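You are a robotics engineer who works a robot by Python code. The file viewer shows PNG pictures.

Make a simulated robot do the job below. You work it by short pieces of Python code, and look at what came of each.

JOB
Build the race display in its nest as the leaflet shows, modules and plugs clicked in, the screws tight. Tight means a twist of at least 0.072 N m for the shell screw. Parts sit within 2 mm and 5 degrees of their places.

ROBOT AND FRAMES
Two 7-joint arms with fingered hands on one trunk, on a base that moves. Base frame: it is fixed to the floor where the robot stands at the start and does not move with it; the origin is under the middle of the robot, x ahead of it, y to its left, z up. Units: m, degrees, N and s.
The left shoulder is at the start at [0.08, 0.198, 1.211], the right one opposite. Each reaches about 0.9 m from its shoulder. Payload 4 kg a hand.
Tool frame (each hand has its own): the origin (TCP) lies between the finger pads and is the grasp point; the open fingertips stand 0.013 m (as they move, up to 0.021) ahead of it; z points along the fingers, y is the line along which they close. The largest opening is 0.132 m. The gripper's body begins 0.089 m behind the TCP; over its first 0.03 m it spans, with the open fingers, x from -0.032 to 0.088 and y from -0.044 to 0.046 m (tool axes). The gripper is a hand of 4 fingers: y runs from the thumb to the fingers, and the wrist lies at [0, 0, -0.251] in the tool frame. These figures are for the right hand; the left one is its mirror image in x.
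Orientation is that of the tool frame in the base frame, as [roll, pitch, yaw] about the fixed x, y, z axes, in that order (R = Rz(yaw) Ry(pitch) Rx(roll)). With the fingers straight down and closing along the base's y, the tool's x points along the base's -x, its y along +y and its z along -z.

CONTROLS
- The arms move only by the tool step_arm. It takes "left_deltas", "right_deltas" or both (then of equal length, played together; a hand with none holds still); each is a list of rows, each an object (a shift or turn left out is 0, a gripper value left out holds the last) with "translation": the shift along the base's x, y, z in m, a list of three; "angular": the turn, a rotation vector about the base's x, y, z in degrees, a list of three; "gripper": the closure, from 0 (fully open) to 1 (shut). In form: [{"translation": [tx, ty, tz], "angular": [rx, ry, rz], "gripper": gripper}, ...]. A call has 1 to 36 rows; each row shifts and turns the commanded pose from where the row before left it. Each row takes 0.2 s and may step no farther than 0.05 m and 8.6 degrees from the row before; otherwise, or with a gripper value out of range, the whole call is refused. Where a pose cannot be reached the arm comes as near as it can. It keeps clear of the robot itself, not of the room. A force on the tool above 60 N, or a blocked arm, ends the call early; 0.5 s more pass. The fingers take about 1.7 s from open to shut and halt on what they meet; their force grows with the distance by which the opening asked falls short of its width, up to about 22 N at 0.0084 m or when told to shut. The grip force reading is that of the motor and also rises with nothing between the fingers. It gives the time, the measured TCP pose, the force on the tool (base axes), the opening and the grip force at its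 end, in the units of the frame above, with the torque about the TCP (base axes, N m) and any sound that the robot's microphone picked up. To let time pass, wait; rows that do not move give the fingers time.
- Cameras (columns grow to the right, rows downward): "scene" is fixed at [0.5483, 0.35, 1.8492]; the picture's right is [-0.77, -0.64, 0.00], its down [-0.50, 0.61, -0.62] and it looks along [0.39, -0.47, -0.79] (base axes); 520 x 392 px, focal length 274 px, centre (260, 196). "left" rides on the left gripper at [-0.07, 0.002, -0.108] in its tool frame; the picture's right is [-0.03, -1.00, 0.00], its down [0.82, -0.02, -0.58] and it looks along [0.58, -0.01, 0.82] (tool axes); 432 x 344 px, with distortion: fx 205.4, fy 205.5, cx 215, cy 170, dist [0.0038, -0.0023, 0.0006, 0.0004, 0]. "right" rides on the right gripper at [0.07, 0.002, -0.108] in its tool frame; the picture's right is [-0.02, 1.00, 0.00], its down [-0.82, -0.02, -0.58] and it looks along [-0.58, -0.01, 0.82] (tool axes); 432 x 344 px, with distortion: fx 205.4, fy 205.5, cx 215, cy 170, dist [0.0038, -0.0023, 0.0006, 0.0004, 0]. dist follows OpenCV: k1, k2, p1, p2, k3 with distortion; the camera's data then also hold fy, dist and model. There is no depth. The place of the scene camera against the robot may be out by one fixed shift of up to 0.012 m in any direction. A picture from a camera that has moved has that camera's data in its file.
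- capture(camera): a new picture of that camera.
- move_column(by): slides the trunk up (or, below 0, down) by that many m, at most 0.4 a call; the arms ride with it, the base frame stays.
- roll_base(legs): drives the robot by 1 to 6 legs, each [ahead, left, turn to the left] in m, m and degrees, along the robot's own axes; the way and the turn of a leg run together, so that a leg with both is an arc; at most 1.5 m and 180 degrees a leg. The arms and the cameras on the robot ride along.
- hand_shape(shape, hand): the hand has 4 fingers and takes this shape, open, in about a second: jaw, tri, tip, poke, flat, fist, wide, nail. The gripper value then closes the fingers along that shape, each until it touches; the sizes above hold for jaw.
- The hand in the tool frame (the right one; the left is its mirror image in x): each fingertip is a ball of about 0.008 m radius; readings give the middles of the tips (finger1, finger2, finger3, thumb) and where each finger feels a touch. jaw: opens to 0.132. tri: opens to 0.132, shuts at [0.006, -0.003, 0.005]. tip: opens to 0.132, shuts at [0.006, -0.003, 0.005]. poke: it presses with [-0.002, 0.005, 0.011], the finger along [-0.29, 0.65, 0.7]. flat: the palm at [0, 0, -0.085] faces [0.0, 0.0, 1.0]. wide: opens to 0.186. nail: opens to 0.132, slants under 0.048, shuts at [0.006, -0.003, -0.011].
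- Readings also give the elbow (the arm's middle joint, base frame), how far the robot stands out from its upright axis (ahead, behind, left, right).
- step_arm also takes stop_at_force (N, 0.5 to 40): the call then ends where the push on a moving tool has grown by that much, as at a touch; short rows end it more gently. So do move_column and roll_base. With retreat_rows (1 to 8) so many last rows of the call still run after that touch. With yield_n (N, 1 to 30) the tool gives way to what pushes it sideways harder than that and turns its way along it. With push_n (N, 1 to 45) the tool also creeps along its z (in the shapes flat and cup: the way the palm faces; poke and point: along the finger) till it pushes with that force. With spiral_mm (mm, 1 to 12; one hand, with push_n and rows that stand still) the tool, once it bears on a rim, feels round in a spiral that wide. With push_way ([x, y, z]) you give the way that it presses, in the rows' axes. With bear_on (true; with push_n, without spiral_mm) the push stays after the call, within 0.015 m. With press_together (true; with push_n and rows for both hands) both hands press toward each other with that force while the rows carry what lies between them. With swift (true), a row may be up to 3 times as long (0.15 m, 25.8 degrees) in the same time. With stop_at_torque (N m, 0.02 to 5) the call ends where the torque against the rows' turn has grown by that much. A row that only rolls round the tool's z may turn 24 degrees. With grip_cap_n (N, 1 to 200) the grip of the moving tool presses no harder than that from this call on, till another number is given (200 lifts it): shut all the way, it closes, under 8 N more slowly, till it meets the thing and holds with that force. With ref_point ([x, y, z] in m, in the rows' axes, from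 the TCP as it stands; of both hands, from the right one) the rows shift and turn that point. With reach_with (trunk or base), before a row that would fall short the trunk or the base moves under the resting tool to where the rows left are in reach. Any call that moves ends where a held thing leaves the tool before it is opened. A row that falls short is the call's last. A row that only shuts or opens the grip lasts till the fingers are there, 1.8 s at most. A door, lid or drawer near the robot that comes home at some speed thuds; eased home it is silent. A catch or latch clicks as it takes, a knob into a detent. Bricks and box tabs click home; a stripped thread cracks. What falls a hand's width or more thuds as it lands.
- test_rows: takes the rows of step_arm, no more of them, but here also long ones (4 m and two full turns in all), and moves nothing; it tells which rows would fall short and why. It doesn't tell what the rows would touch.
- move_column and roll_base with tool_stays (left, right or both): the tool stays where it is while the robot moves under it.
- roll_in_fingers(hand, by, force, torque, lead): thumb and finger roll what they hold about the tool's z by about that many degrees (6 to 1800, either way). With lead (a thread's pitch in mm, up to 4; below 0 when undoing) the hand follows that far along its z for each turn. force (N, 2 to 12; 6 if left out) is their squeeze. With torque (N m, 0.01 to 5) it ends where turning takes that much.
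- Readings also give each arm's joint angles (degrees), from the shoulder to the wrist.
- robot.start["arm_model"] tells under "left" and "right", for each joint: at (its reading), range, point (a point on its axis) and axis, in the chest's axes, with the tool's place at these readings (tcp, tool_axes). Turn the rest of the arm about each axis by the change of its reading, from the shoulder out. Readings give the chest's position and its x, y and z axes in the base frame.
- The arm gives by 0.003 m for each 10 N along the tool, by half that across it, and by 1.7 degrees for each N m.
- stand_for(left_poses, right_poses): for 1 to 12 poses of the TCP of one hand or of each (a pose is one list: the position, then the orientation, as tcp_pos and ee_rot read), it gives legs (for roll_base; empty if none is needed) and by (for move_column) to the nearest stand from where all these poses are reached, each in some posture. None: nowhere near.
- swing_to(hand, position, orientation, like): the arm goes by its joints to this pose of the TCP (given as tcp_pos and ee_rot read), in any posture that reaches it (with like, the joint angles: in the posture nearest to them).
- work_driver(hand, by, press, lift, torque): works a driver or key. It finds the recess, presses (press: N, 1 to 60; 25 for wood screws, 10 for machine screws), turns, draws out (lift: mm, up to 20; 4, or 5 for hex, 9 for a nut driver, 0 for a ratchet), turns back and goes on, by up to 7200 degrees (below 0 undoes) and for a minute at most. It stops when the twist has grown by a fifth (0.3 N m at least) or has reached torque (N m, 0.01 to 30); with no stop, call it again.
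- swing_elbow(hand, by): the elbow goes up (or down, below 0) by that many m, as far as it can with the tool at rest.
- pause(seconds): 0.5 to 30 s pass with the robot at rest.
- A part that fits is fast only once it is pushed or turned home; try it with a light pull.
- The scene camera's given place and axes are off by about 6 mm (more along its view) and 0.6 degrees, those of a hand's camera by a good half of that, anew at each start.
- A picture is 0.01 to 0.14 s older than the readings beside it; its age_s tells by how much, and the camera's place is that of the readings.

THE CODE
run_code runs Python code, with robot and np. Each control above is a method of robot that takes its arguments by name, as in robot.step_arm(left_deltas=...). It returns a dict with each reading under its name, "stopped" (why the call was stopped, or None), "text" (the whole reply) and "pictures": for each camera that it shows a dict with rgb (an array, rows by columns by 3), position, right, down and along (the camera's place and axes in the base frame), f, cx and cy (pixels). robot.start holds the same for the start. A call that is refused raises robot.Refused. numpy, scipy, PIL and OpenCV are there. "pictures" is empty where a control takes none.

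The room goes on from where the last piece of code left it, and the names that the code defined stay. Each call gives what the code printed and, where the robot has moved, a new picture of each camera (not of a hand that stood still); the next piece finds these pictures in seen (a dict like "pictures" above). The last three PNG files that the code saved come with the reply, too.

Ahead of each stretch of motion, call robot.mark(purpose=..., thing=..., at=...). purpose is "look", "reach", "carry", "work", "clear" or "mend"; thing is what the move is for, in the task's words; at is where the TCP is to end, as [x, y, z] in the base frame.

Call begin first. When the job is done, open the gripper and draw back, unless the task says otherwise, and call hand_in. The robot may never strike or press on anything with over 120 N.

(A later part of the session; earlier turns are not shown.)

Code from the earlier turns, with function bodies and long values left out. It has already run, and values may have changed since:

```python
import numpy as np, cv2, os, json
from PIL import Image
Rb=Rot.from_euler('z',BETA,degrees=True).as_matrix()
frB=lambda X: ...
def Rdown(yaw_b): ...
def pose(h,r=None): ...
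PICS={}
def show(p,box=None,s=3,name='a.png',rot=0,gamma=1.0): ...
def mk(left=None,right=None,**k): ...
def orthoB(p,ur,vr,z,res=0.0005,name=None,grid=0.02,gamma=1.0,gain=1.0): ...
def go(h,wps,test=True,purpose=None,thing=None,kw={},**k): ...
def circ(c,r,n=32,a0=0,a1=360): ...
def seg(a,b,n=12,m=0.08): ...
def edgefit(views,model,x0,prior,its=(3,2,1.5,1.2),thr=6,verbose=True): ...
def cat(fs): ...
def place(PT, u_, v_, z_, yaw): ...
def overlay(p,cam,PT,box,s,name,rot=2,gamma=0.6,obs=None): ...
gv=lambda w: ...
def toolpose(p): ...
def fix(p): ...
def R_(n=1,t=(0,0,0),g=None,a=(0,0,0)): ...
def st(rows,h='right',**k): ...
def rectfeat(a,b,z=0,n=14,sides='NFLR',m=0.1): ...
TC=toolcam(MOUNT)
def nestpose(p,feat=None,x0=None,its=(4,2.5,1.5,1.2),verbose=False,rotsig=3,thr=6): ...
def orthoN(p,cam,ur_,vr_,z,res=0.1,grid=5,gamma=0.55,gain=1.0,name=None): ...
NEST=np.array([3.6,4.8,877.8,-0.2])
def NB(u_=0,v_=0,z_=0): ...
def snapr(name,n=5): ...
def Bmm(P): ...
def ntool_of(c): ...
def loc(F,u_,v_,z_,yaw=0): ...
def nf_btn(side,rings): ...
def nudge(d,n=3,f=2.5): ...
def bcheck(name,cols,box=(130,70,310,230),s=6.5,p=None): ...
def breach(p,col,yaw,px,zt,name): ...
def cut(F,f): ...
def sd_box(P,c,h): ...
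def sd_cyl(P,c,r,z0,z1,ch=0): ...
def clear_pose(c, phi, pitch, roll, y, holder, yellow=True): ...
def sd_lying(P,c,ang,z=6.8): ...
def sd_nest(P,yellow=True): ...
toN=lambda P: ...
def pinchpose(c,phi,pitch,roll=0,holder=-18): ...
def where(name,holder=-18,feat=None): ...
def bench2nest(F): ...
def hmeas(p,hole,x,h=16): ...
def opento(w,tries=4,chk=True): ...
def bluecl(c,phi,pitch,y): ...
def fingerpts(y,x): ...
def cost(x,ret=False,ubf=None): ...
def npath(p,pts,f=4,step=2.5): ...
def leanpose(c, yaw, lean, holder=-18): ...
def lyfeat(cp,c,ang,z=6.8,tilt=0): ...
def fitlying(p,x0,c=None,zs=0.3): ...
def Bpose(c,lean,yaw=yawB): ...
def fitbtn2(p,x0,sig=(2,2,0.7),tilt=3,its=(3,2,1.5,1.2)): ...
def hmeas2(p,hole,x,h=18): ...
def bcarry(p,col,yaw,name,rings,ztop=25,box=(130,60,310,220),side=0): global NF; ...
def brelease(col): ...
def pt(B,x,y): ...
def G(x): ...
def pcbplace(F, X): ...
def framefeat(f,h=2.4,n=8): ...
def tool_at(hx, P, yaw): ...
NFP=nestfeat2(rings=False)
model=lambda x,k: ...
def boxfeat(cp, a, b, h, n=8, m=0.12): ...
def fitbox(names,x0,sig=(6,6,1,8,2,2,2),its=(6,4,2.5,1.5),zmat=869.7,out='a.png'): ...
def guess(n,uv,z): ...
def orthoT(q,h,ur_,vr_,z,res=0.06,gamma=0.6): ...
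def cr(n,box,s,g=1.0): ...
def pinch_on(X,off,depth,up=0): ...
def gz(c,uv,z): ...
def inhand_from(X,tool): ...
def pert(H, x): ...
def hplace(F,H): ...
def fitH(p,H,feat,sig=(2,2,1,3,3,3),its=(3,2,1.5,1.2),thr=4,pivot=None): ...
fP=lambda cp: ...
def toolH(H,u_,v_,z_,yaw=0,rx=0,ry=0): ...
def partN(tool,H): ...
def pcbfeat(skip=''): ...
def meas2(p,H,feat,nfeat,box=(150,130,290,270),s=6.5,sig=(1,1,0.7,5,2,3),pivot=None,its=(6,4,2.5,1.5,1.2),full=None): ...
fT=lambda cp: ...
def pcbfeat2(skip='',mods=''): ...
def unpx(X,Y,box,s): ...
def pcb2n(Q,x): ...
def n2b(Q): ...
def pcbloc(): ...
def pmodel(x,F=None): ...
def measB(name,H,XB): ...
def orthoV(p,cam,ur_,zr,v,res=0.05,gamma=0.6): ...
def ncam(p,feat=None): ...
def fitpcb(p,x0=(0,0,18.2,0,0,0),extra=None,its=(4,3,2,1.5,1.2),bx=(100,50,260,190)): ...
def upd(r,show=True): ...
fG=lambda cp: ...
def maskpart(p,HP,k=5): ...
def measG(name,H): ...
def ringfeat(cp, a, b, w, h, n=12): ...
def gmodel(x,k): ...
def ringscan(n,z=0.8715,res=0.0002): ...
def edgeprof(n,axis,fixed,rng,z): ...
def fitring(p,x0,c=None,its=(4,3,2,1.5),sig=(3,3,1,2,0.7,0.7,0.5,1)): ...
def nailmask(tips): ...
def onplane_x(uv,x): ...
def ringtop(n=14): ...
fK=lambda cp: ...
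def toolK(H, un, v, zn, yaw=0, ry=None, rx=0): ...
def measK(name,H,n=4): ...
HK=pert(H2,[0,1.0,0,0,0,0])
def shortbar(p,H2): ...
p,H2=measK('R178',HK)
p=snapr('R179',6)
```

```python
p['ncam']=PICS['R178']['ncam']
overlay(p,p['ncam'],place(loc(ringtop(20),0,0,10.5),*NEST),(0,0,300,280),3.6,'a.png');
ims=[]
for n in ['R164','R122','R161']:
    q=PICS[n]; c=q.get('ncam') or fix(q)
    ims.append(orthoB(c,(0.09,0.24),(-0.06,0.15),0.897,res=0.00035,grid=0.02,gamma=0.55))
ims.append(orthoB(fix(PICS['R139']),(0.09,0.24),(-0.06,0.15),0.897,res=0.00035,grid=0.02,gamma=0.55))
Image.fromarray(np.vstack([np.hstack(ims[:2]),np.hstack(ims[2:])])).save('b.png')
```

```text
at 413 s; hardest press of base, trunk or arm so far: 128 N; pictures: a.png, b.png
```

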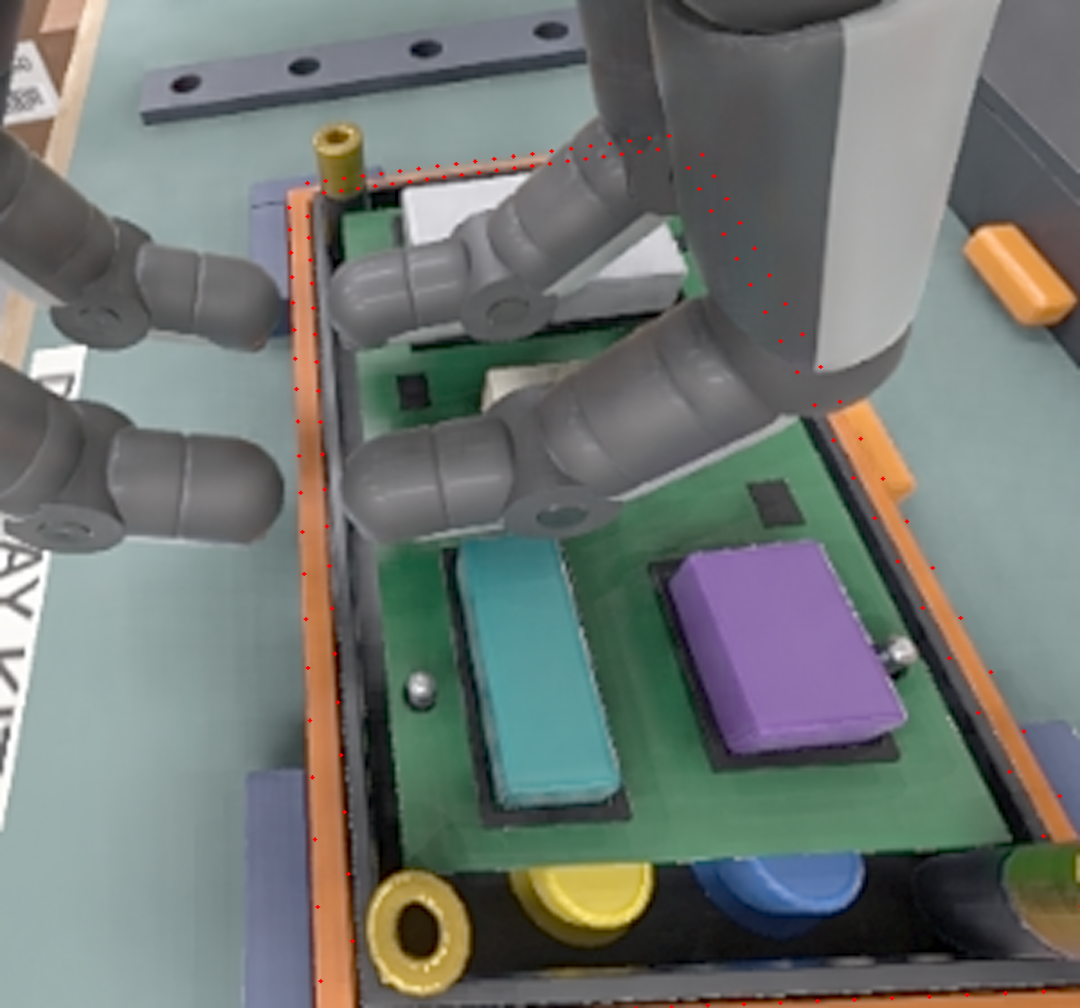

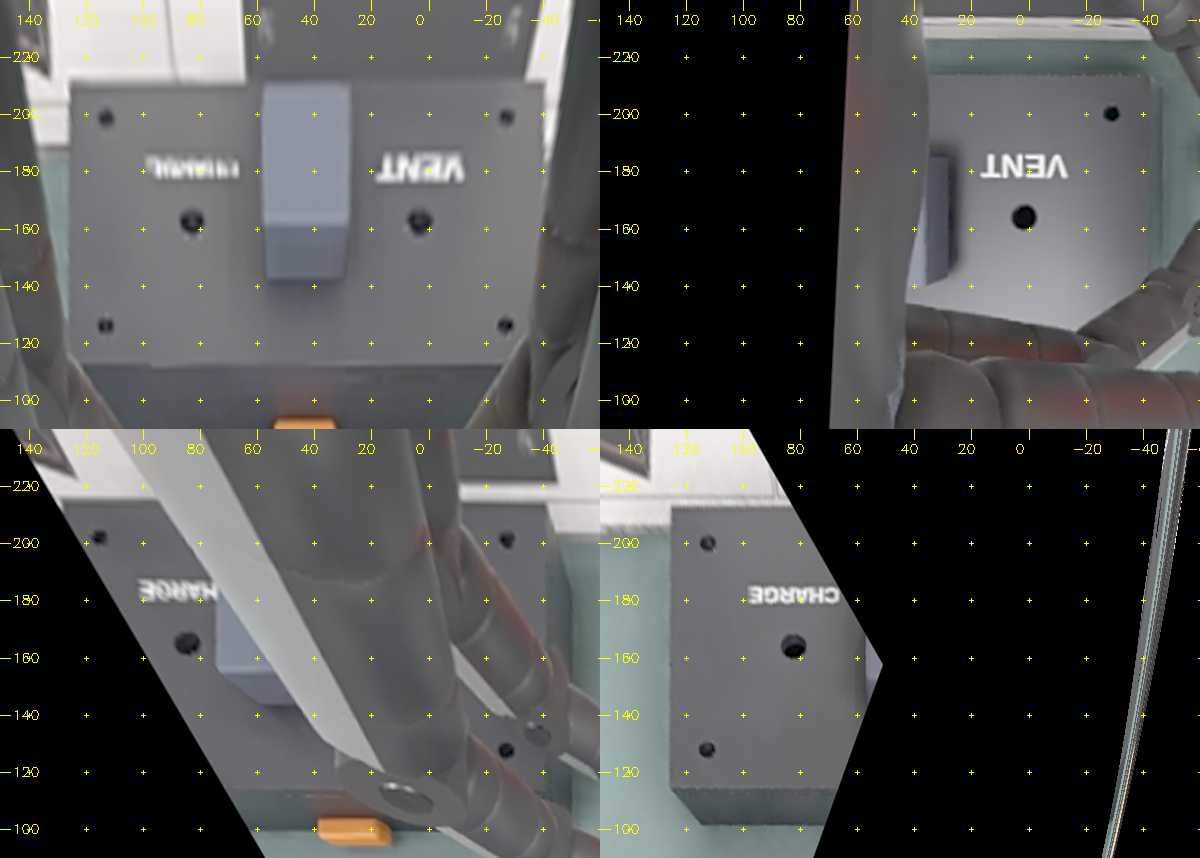

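```python
XS=np.array([164,42.3,896.6,0.3])
cS=frB([0.164,0.0423,0.9065]); tS,RS=leanpose(cS,XS[3],0,holder=0)
t0,R0_=pose('right')
w1=[(t0+[0,0,0.03],R0_),(frB([0.0,0.015,0.965]),Rdown(60))]
w2=[(tS+[0,0,0.05],RS,gv(0.037)),(tS+[0,0,0.03],RS)]
t=robot.test_rows(**mk(right=w1+w2+[(tS,RS)]))['text']; print(t)
if 'fall short' not in t:
    r=go('right',w1,purpose='clear',thing='gasket')
    r=upd(robot.hand_shape(shape='jaw',hand='right'))
    robot.mark(purpose='reach',thing='back shell',at=[float(x) for x in tS])
    pa=snapr('R180',4)
    r=go('right',w2,kw=dict(grip_cap_n=15))
    p=snapr('R181',8); show(p,None,2.8,'a.png',rot=2,gamma=0.6); show(pa,None,2.8,'b.png',rot=2,gamma=0.6)
```

```text
every row is in reach
right fingertips at the last pose, as now bent (base frame): [[0.943, 0.112, 0.923], [0.978, 0.119, 0.923], [0.983, 0.096, 0.922], [0.947, 0.088, 0.923]]
right B [0.0002 0.0156 0.9654] yaw,tx,ty [60.3  0.  -0. ] F [-0.5, 0.2, 0.1] T [0.01, 0.02, 0.01] open 0.007 grip 0.1 q [-27.9, -8.8, 65.0, 51.9, 52.7, -138.4, -69.9]
  > right joints allow a turn about the tool's z of: [250.0, -120.0]
  > hardest press of base, trunk or arm so far: 128 N
  > stops so far: 3
right B [0.1641 0.0439 0.9401] yaw,tx,ty [0.2 0.2 0.2] F [-0.5, -0.8, 0.3] T [-0.01, 0.01, -0.05] open 0.0382 grip 0.0 q [-22.8, 47.0, 22.3, 17.7, 33.4, -105.1, -34.5]
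  > right joints allow a turn about the tool's z of: [210.0, -140.0]
  > hardest press of base, trunk or arm so far: 128 N
  > stops so far: 3
at 418 s; hardest press of base, trunk or arm so far: 128 N; pictures: scene, right, a.png, b.png
```

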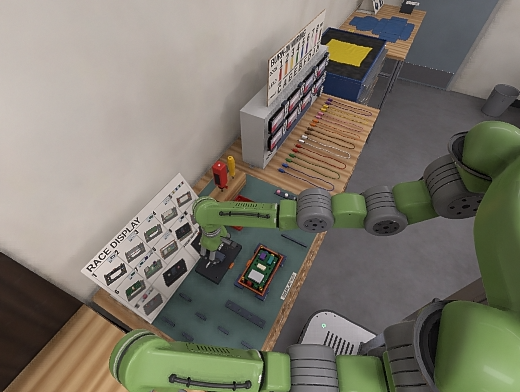

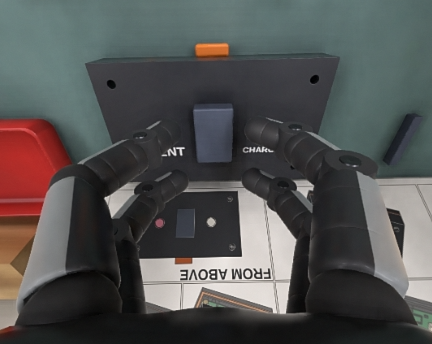

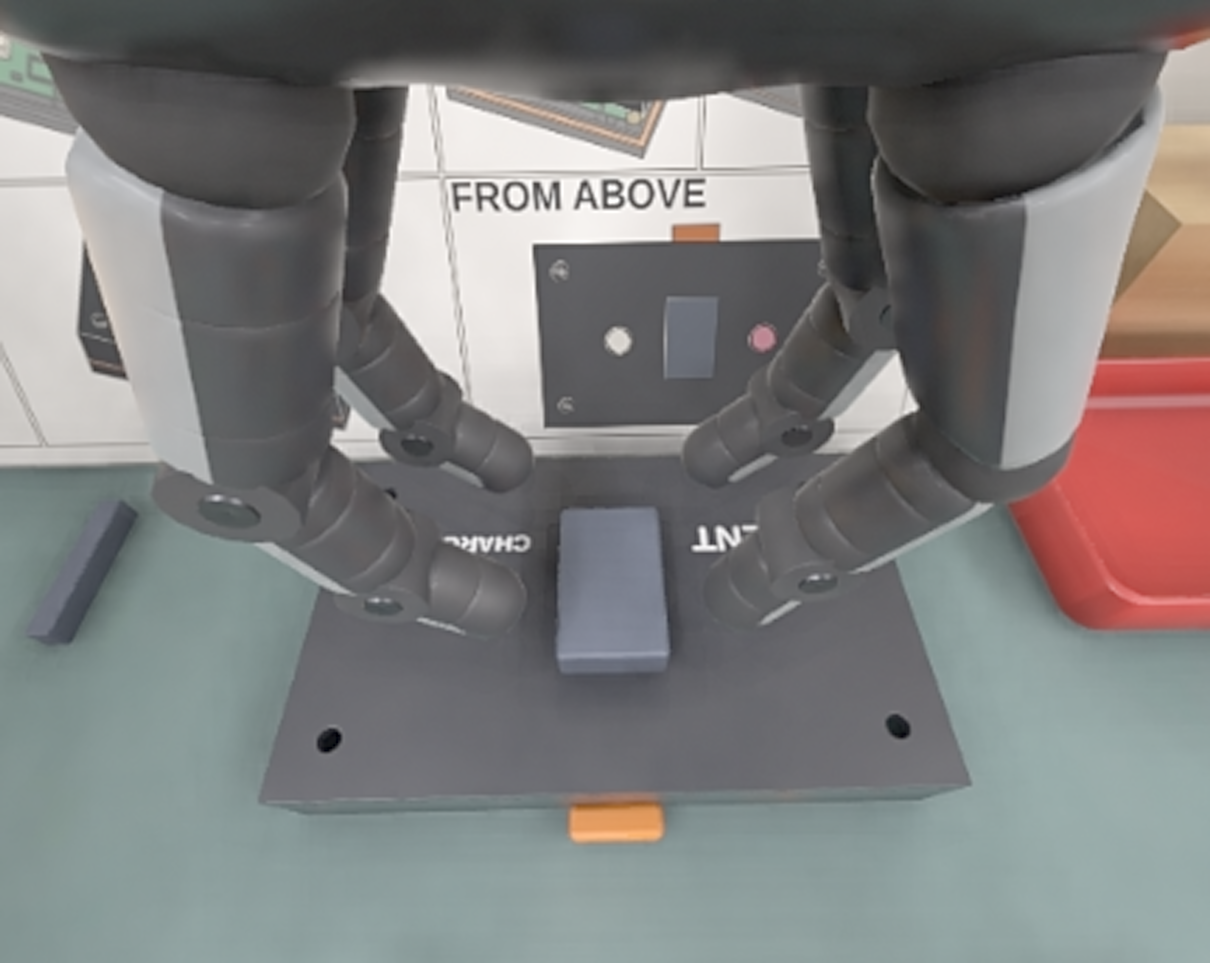

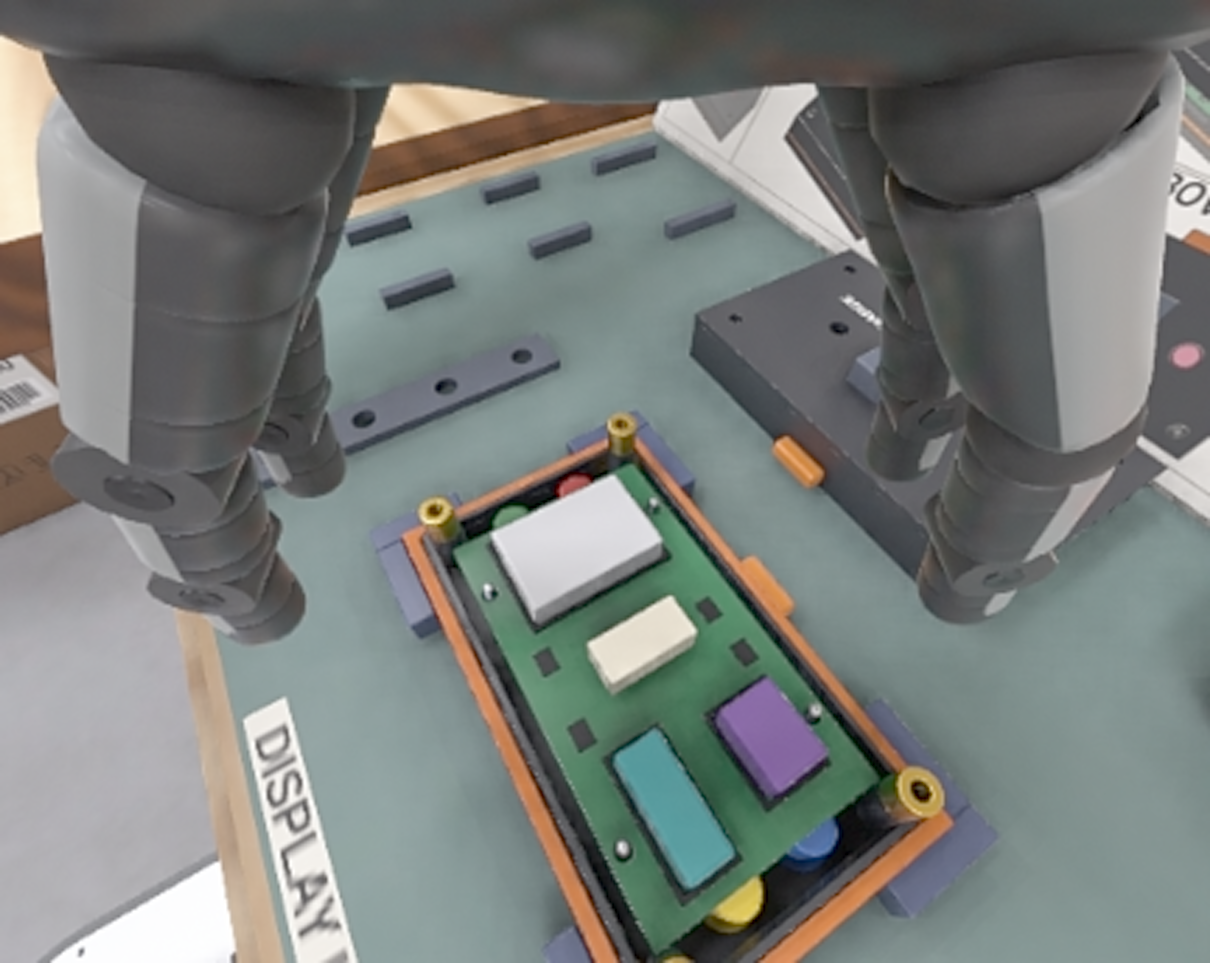

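```python
pa=PICS['R180']; ncam(pa); c=pa['ncam']
x0=np.array([0,0,10.5,0,0,0.])
x,sd,obs=edgefit([(pa,lambda x:c)],lambda x,k:pmodel(x,ringtop(20)),x0,lambda x:(x-x0)/np.array([2,2,2,2,2,2]),its=(2,1.5,1.2),thr=8); print('gasket',x.round(2),sd.round(2))
fitpcb(pa,x0=(0,-0.5,18.7,0,0,0),bx=(80,0,300,210))
def shellfeat(x=None,bottom=True,n=14):
    a,b,h,ba,bb,bh=x if x is not None else SD
    F=[rectfeat(a,b,0,n,'FLRN',m=0.04),rectfeat(ba,bb,bh,8,'FLRN',m=0.12),rectfeat(ba,bb,0,8,'N',m=0.12)]
    if bottom: F+=[seg([-a,-b+2,-h],[-a,-16,-h],n//2,0.05),seg([-a,16,-h],[-a,b-2,-h],n//2,0.05)]
    F+=[circ([s*36.5,t*70.5,0],2.7,10) for s in(1,-1) for t in(1,-1)]
    return cat(F)
p=PICS['R181']; c=fix(p); x0=np.array([164,42.3,896.6,0.3,50,84.3,26.9,22,13,12])
mdl=lambda x,k:place(shellfeat(x[4:]),*x[:4])
x,sd,obs=edgefit([(p,lambda x:c)],mdl,x0,lambda x:np.r_[(x-x0)/np.array([4,4,3,2,1,1,3,2,2,3]),(x[2]-x[6]-869.7)/0.5],its=(5,3,2,1.5,1.2),thr=3); print(x.round(2),sd.round(2))
overlay(p,c,mdl(x,0),(70,30,360,200),4.2,'b.png'); XS=x[:4]; SD=x[4:]
tt,Rt=toolpose(p); print('tips',[Bmm(tt+Rt@t_).round(1).tolist() for t_ in p['tips']])
```

```text
view 0 n 143 / 192 med px 0.23
cam corr [-0.7   1.12  0.15] [-2.6  -2.11 -1.82]
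tips [[-76.6, 30.4, 81.2], [-58.4, 61.9, 81.6], [67.0, -8.4, 81.6], [48.4, -40.4, 81.6]]
view 0 n 133 / 160 med px 0.16
gasket [-0.72  0.47 10.51 -0.07 -1.07 -0.97] [0.09 0.15 0.3  0.1  0.33 0.44]
view 0 n 155 / 184 med px 0.29
pcb [-0.56 -0.91 19.03 -0.19 -1.   -1.7 ] [0.11 0.07 0.32 0.12 0.37 0.49] holes [[31.3, -43.0, 20.7], [-32.7, -42.8, 18.8], [31.6, 41.0, 19.2], [-32.4, 41.2, 17.3]]
view 0 n 103 / 150 med px 0.12
[164.09  43.64 896.12  -0.13  49.96  83.68  26.59  21.65  13.86  11.84] [0.15 0.08 0.32 0.08 0.17 0.21 0.56 0.12 0.13 0.41]
tips [[146.4, 70.0, 936.2], [183.3, 70.3, 935.9], [182.6, 18.0, 935.6], [145.4, 16.9, 935.9]]
at 418 s; hardest press of base, trunk or arm so far: 128 N; pictures: a.png, b.png
```

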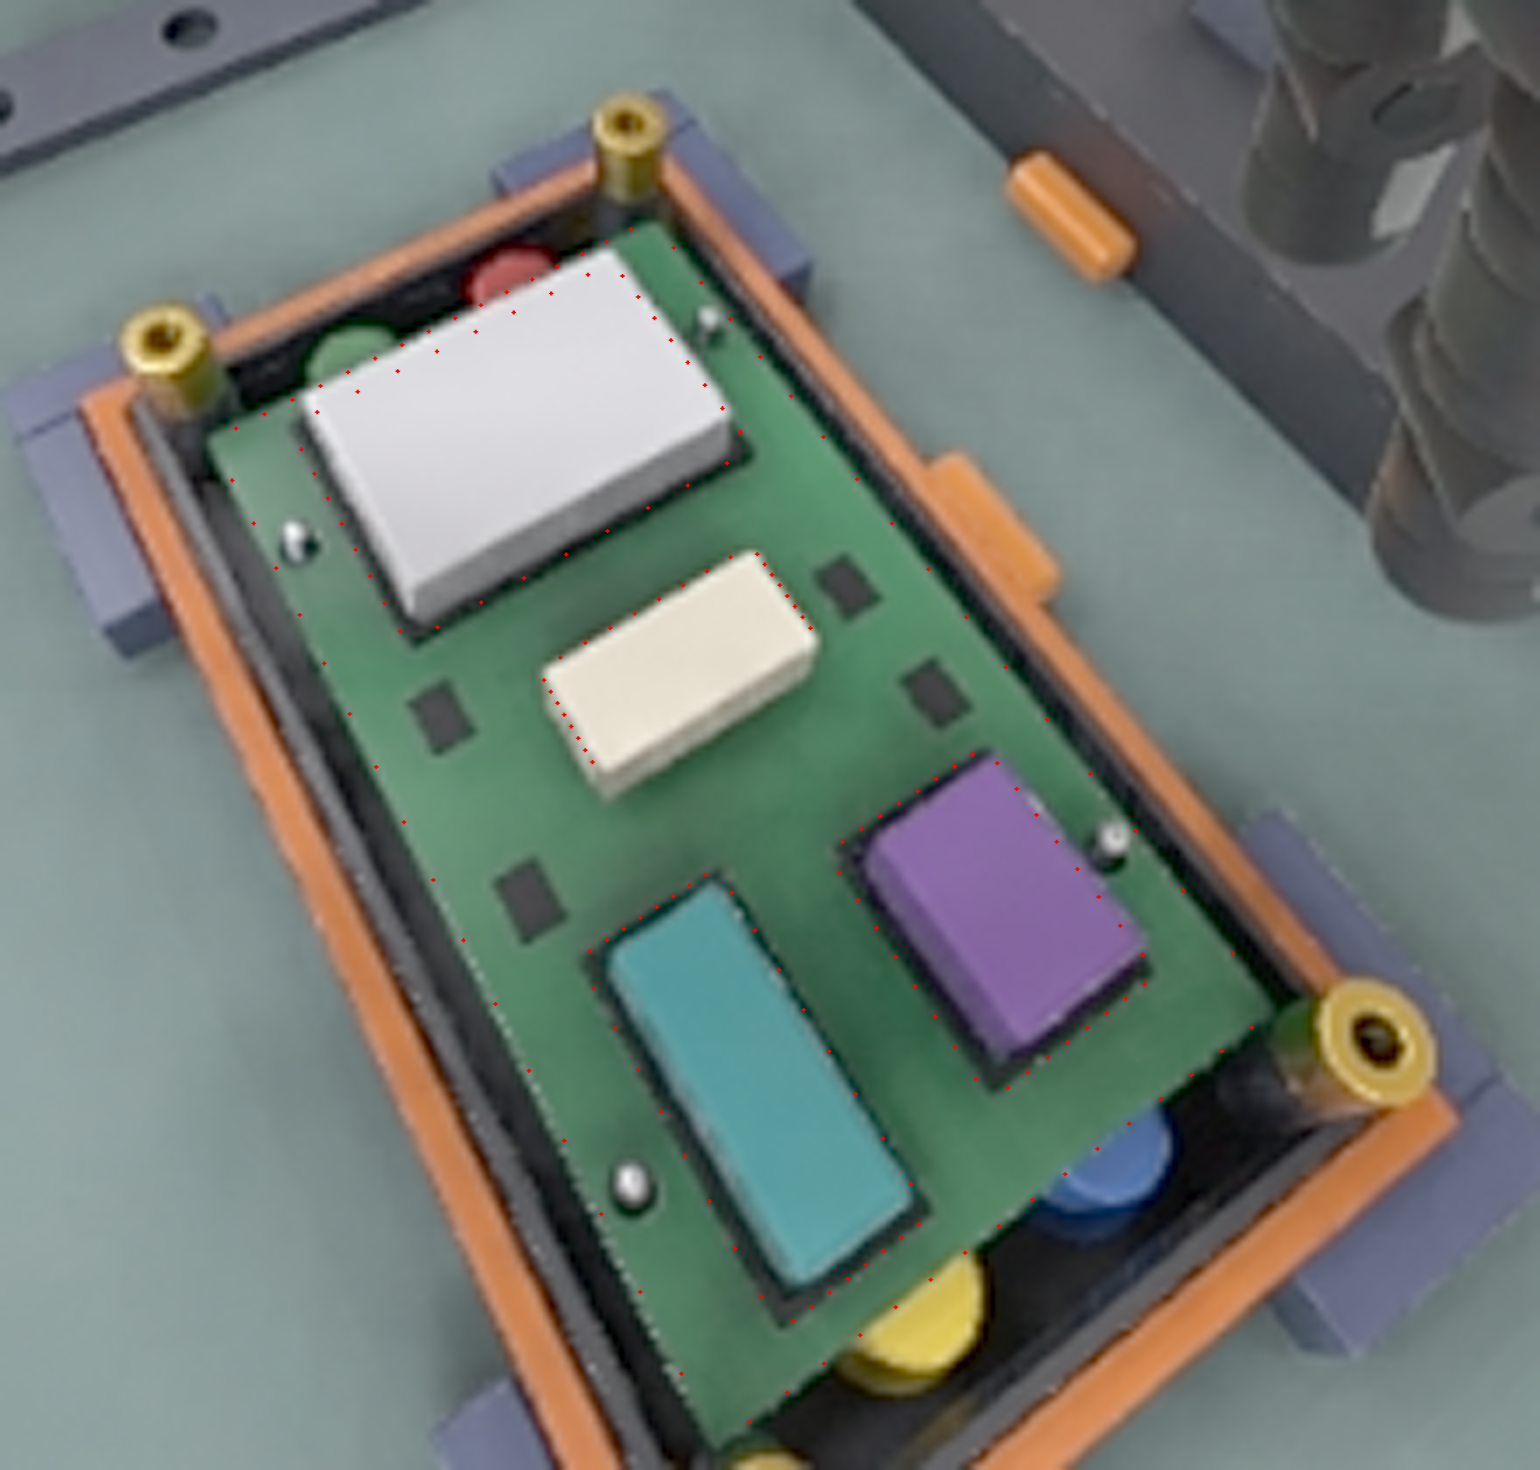

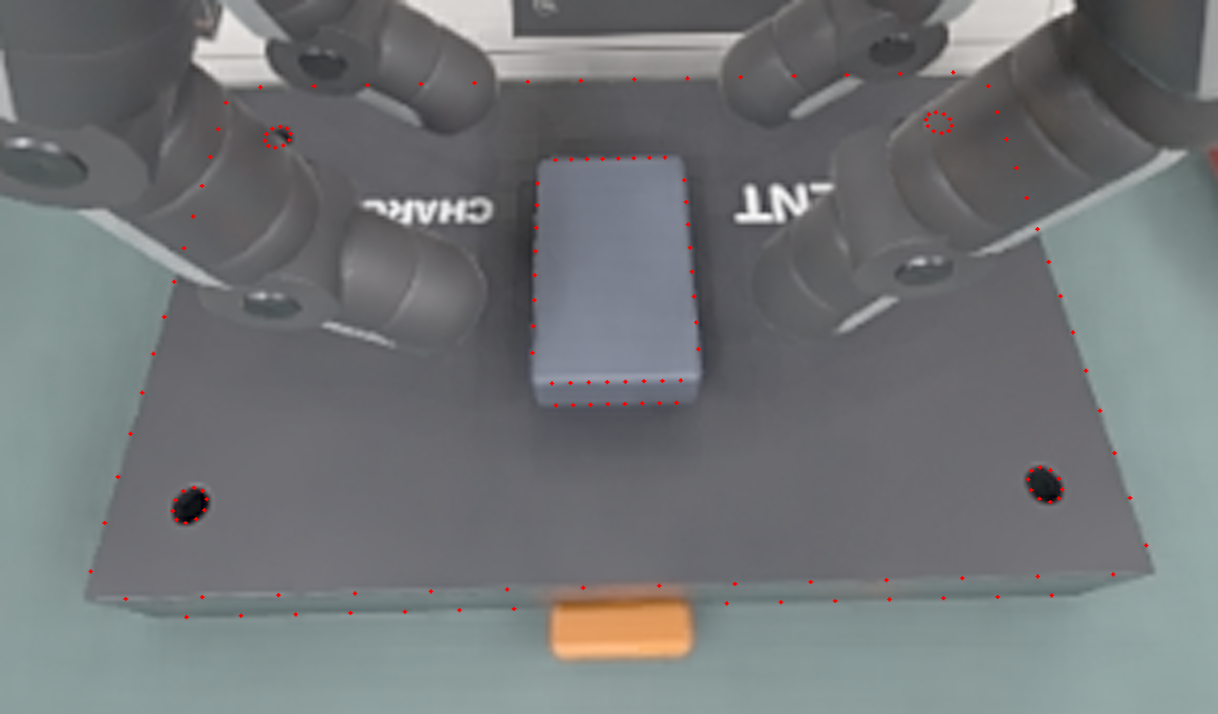

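```python
tS,RS=leanpose(frB([XS[0]/1000,XS[1]/1000,0.9062]),XS[3],0,holder=0)
r=go('right',[(tS,RS)],start=toolpose(p),kw=dict(stop_at_force=3),vmax=0.012)
FS=shellfeat()
def measS0(name):
    p=snapr(name,8); H0=inhand_from(XS,toolpose(p)); H,HP,ho=fitH(p,H0,FS,sig=(3,3,1.5,1,1,2),its=(4,3,2,1.5,1.2),thr=3)
    print('tips in shell',((p['tips']-H[0])@H[1]*1000).round(1).tolist()); overlay(p,TC,HP,(40,40,390,230),3.5,'a.png'); return p,H
p,HS=measS0('R182')
```

```text
right B [0.1634 0.0419 0.9107] yaw,tx,ty [-0.2 -0.3 -0.1] F [0.2, 0.6, 0.3] T [0.06, -0.04, -0.03] open 0.0382 grip 0.1 q [-23.0, 49.4, 15.6, 17.6, 30.1, -99.2, -36.5]
  > right_touch: [[0.0187, 0.0259, 0.0144], -, -, -]
  > right joints allow a turn about the tool's z of: [210.0, -130.0]
  > hardest press of base, trunk or arm so far: 128 N
  > stops so far: 3
view 0 n 105 / 150 med px 0.17
in-hand change [ 0.29 -0.49  0.17 -0.05  0.31 -0.08] sd [0.07 0.09 0.15 0.14 0.17 0.08]
tips in shell [[-20.0, 25.3, 9.8], [16.9, 25.3, 9.8], [16.0, -27.0, 9.9], [-21.2, -27.8, 9.9]]
at 420 s; hardest press of base, trunk or arm so far: 128 N; pictures: scene, right, a.png
```

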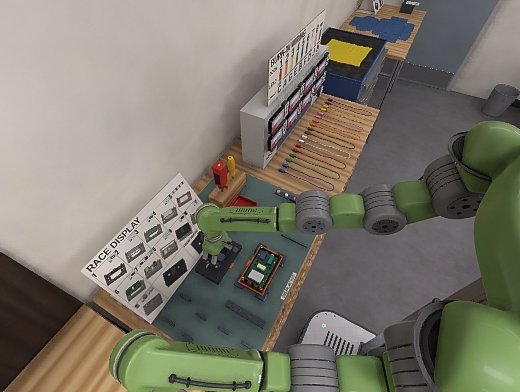

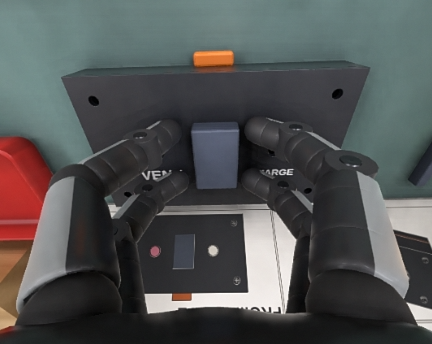

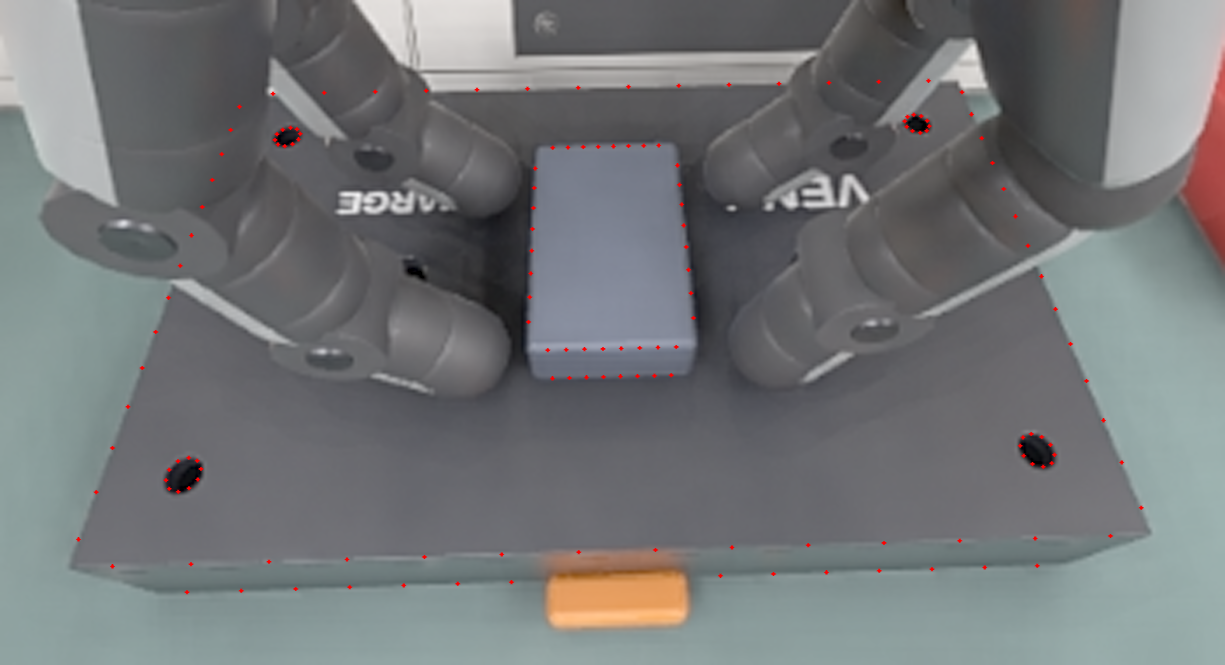

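```python
r=nudge([1.7,0.8,0.0])
p,HS=measS0('R183')
```

```text
right B [0.1645 0.0409 0.9111] yaw,tx,ty [-0.2 -0.3 -0.1] F [-1.0, 0.0, 0.8] T [0.04, 0.06, 0.03] open 0.0377 grip 0.1 q [-22.9, 50.5, 14.4, 17.3, 29.9, -98.6, -36.8]
  > right_touch: [[0.0193, 0.026, 0.0157], -, -, -]
  > right joints allow a turn about the tool's z of: [210.0, -130.0]
  > hardest press of base, trunk or arm so far: 128 N
  > stops so far: 3
  tips [[0.0183, 0.0262, 0.0048], [-0.0186, 0.0263, 0.005], [-0.0177, -0.026, 0.0051], [0.0195, -0.0269, 0.0049]]
view 0 n 105 / 150 med px 0.18
in-hand change [ 0.98 -1.22 -0.05 -0.08  0.27  0.  ] sd [0.07 0.08 0.14 0.14 0.18 0.08]
tips in shell [[-18.1, 25.4, 10.0], [18.8, 25.5, 10.1], [17.8, -26.8, 10.1], [-19.4, -27.7, 10.1]]
at 421 s; hardest press of base, trunk or arm so far: 128 N; pictures: scene, a.png
```

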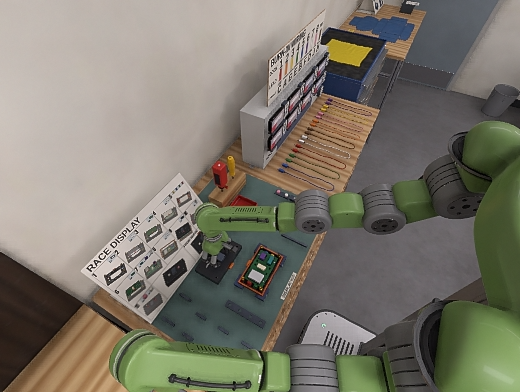

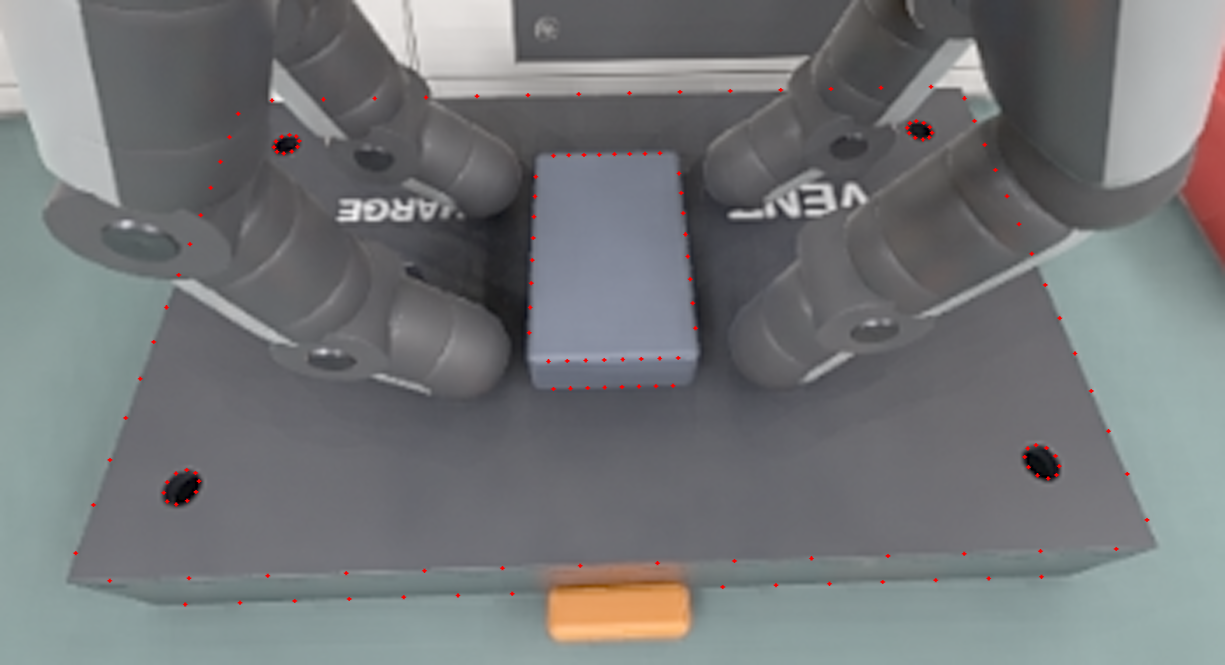

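```python
r=st(R_(4,g=1.0),grip_cap_n=12)
tch=r['right_touch']
if all(t is not None for t in tch):
    robot.mark(purpose='carry',thing='back shell',at=[float(x) for x in NB(0,0,52)])
    r=st(R_(1,[0,0,0.004])+R_(2,[-0.001,0,0.008]))
p=snapr('R184',6); H2,HP,ho=fitH(p,HS,FS,sig=(2,2,1.5,2,2,3),its=(5,4,3,2,1.5,1.2),thr=3)
print('tips in shell',((p['tips']-H2[0])@H2[1]*1000).round(1).tolist()); overlay(p,TC,HP,(40,40,390,230),3.5,'a.png');
```

```text
right B [0.1646 0.0412 0.9108] yaw,tx,ty [-0.2 -0.3 -0.1] F [-0.2, 0.3, -0.8] T [-0.04, -0.02, 0.0] open 0.0249 grip 11.8 q [-22.9, 50.8, 14.0, 17.2, 29.8, -98.4, -36.8]
  > left_mean force: [0.08, 0.02, -0.33]
  > right_mean force: [-0.17, 0.39, 0.68]
  > right_touch: [[0.0183, 0.0134, 0.0051], [-0.0188, 0.0137, 0.0051], [-0.0185, -0.0137, 0.0053], [0.0192, -0.014, 0.0051]]
  > right joints allow a turn about the tool's z of: [210.0, -130.0]
  > hardest press of base, trunk or arm so far: 128 N
  > stops so far: 3
  tips [[0.0178, 0.019, 0.0053], [-0.0181, 0.0191, 0.0057], [-0.0176, -0.0181, 0.0052], [0.0191, -0.0195, 0.0056]]
right B [0.1637 0.0419 0.931 ] yaw,tx,ty [-0.2 -0.3 -0.2] F [0.3, 0.1, -1.2] T [0.04, 0.0, 0.01] open 0.0249 grip 11.9 q [-23.0, 46.5, 21.7, 17.7, 32.1, -103.6, -34.4]
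  > right_touch: [[0.0189, 0.0142, 0.0057], [-0.0177, 0.0134, 0.0052], [-0.0184, -0.0134, 0.0048], [0.0191, -0.0144, 0.0046]]
  > right joints allow a turn about the tool's z of: [210.0, -140.0]
  > hardest press of base, trunk or arm so far: 128 N
  > stops so far: 3
  tips [[0.0178, 0.019, 0.0053], [-0.0181, 0.0191, 0.0057], [-0.0176, -0.0181, 0.0052], [0.0191, -0.0195, 0.0056]]
view 0 n 91 / 150 med px 0.20
in-hand change [-0.12 -0.79  0.19  0.2   0.13  0.35] sd [0.08 0.13 0.15 0.18 0.19 0.09]
tips in shell [[-17.4, 19.2, 9.2], [18.5, 19.0, 9.2], [17.7, -18.2, 9.9], [-19.0, -19.3, 9.2]]
at 424 s; hardest press of base, trunk or arm so far: 128 N; pictures: scene, right, a.png
```

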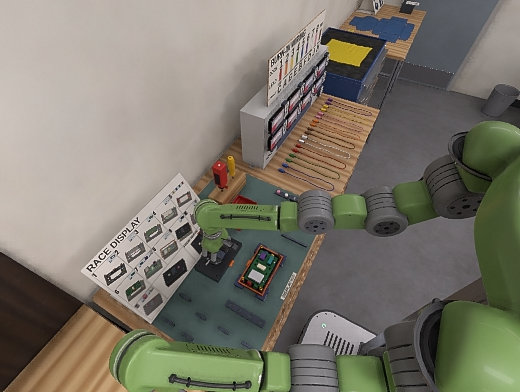

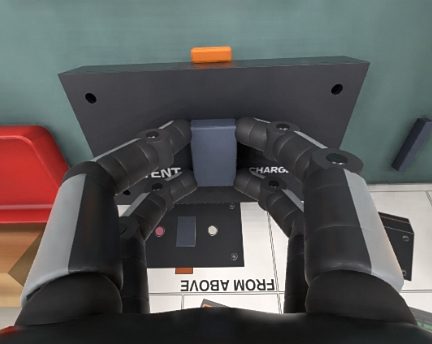

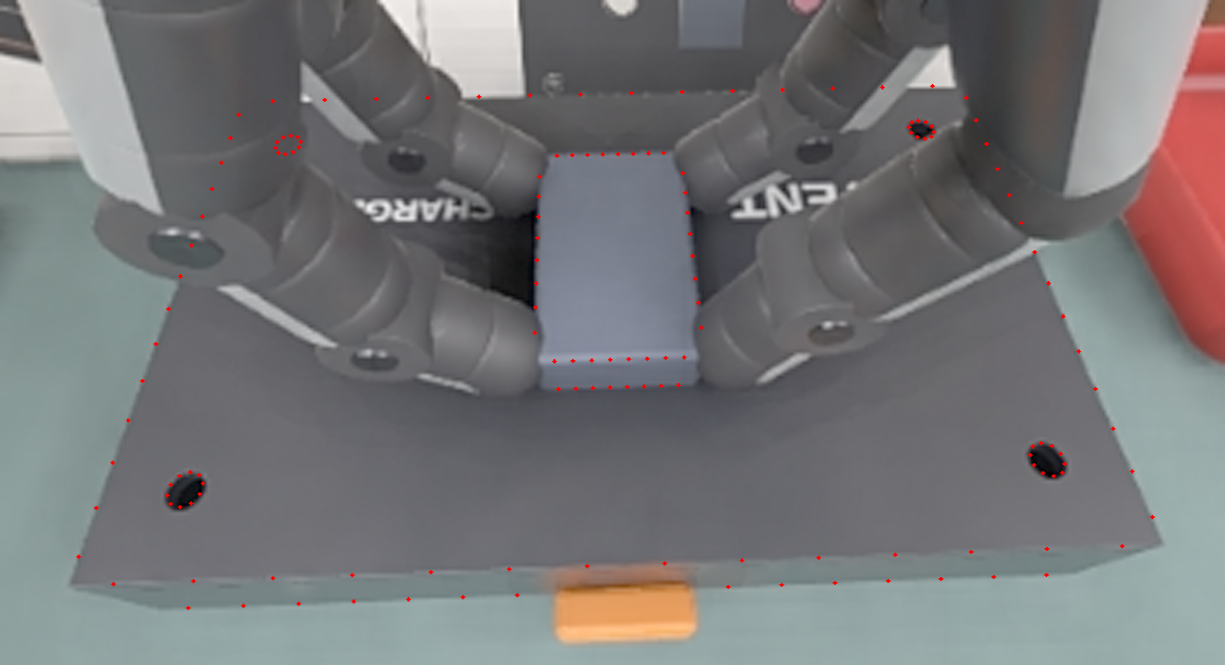

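```python
HS=H2
tA,RA=toolH(HS,135,32,80,yaw=-8); tB,RB=toolH(HS,70,15,82,yaw=-90); tC,RC_=toolH(HS,3,1,78,yaw=-172); tD,RD=toolH(HS,0,0,65,yaw=-180)
t0,R0_=pose('right')
r=go('right',[(t0+Rb@np.array([-0.004,0,0.02]),R0_),(tA,RA),(tB,RB),(tC,RC_),(tD,RD)],wmax=7.8,vmax=0.025,start=toolpose(p))
p=snapr('R185',8); show(p,None,2.8,'b.png',rot=2,gamma=0.6)
```

```text
right B [0.003  0.0056 0.9569] yaw,tx,ty [179.4   0.2   0.6] F [0.4, -0.3, -0.7] T [0.03, 0.03, -0.02] open 0.0249 grip 11.6 q [-26.3, -14.9, 95.9, 11.2, 37.7, -113.3, 154.0]
  > right_touch: [[0.0178, 0.0143, 0.0052], [-0.0179, 0.0142, 0.0046], [-0.0176, -0.0138, 0.0052], [0.0187, -0.0139, 0.0053]]
  > right joints allow a turn about the tool's z of: [10.0, -360.0]
  > hardest press of base, trunk or arm so far: 128 N
  > stops so far: 3
at 430 s; hardest press of base, trunk or arm so far: 128 N; pictures: scene, right, b.png
```

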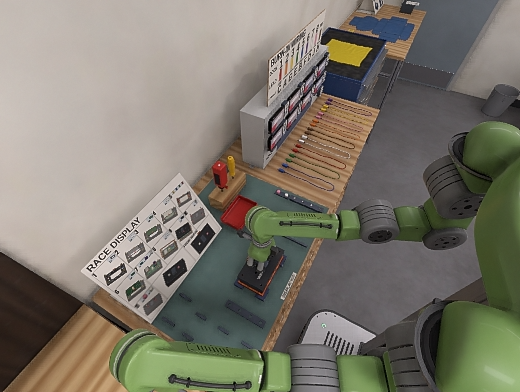

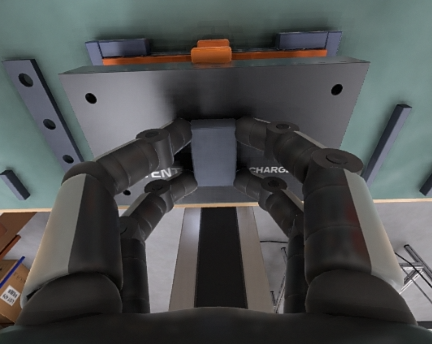

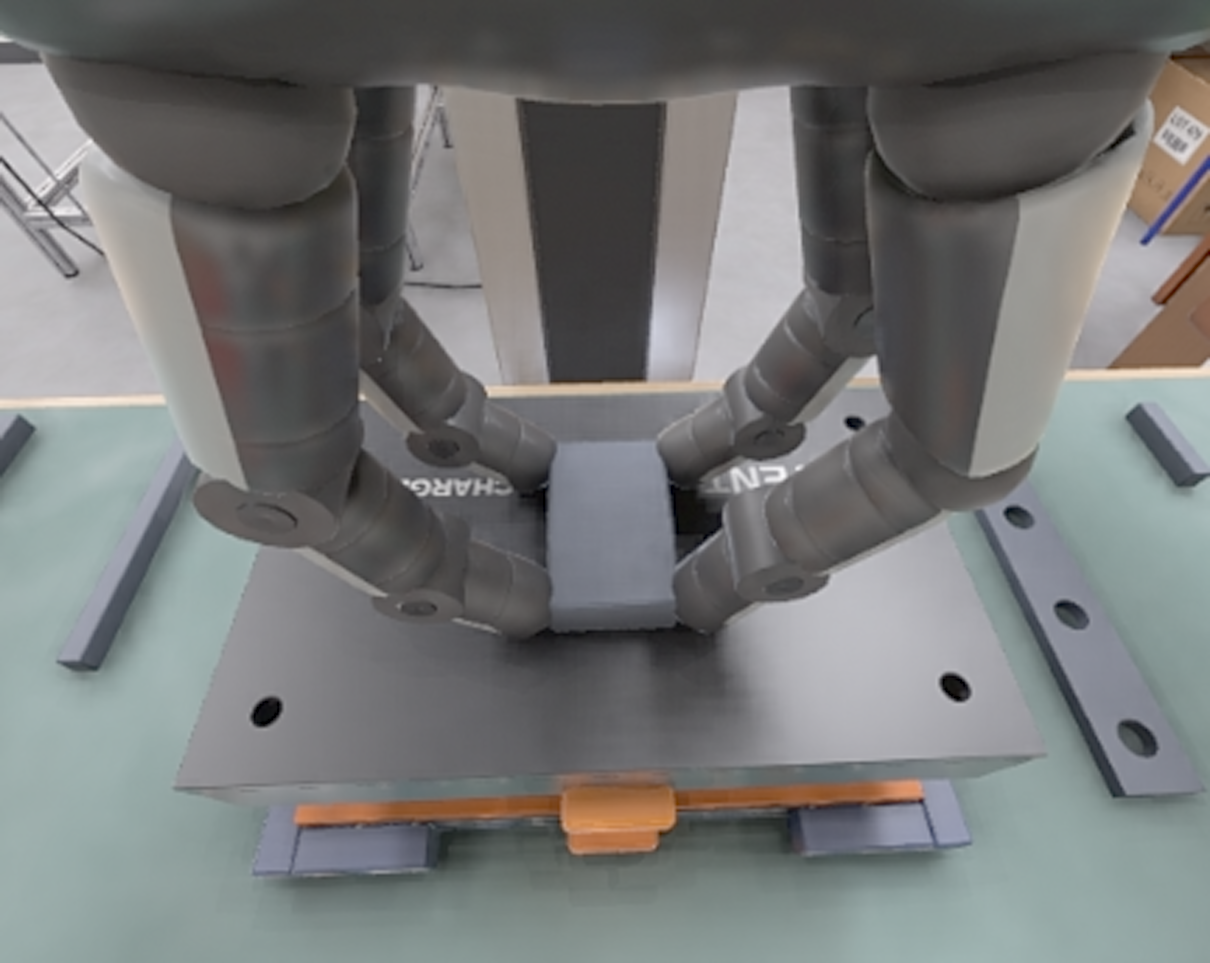

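```python
def measS(name,H,p=None):
    p=p or snapr(name,8); H2,HP,ho=fitH(p,H,FS,sig=(1,1,1,1,1,1.5),its=(3,2,1.5,1.2),thr=3)
    q=maskpart(p,HP,3)
    c,x,sd,ob,PT=nestpose(q,NFP,its=(4,2.5,1.5,1.2),verbose=True,thr=4,rotsig=2); p['ncam']=c; p['ntool']=ntool_of(c); print('cam corr',(Rb.T@x[:3]).round(2),(Rb.T@x[3:]).round(2),sd.round(2))
    print('shell',partN(p['ntool'],H2),'by readings',partN(toolpose(p),H2))
    G=place(loc(rectfeat(49.8,84.2,0,30,'FLR',m=0.0),0,0,10.5),*NEST)
    a=overlay(p,c,cat([PT,G]),(50,15,385,110),3.8,None); b=overlay(p,TC,HP,(50,15,385,110),3.8,None)
    o=np.hstack([orthoN(p,c,(40,66),vr,10.5,res=0.05,grid=2) for vr in ((66,98),(-98,-66))])
    Image.fromarray(np.vstack([a,b])).save('a.png'); Image.fromarray(o).save('b.png'); return p,H2
p,H2=measS('R185',HS,p)
```

```text
view 0 n 90 / 150 med px 0.22
in-hand change [-0.1   0.01  0.02  0.23 -0.05  0.19] sd [0.07 0.14 0.15 0.18 0.19 0.09]
view 0 n 31 / 192 med px 0.14
cam corr [-0.56  0.44  0.23] [ 0.01  0.06 -0.58] [0.38 0.48 0.34 1.98 1.98 1.08]
shell [   0.18    0.26   64.34 -179.83    0.51   -0.17] by readings [   0.74   -0.21   64.11 -179.8     0.51   -0.16]
at 430 s; hardest press of base, trunk or arm so far: 128 N; pictures: a.png, b.png
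```

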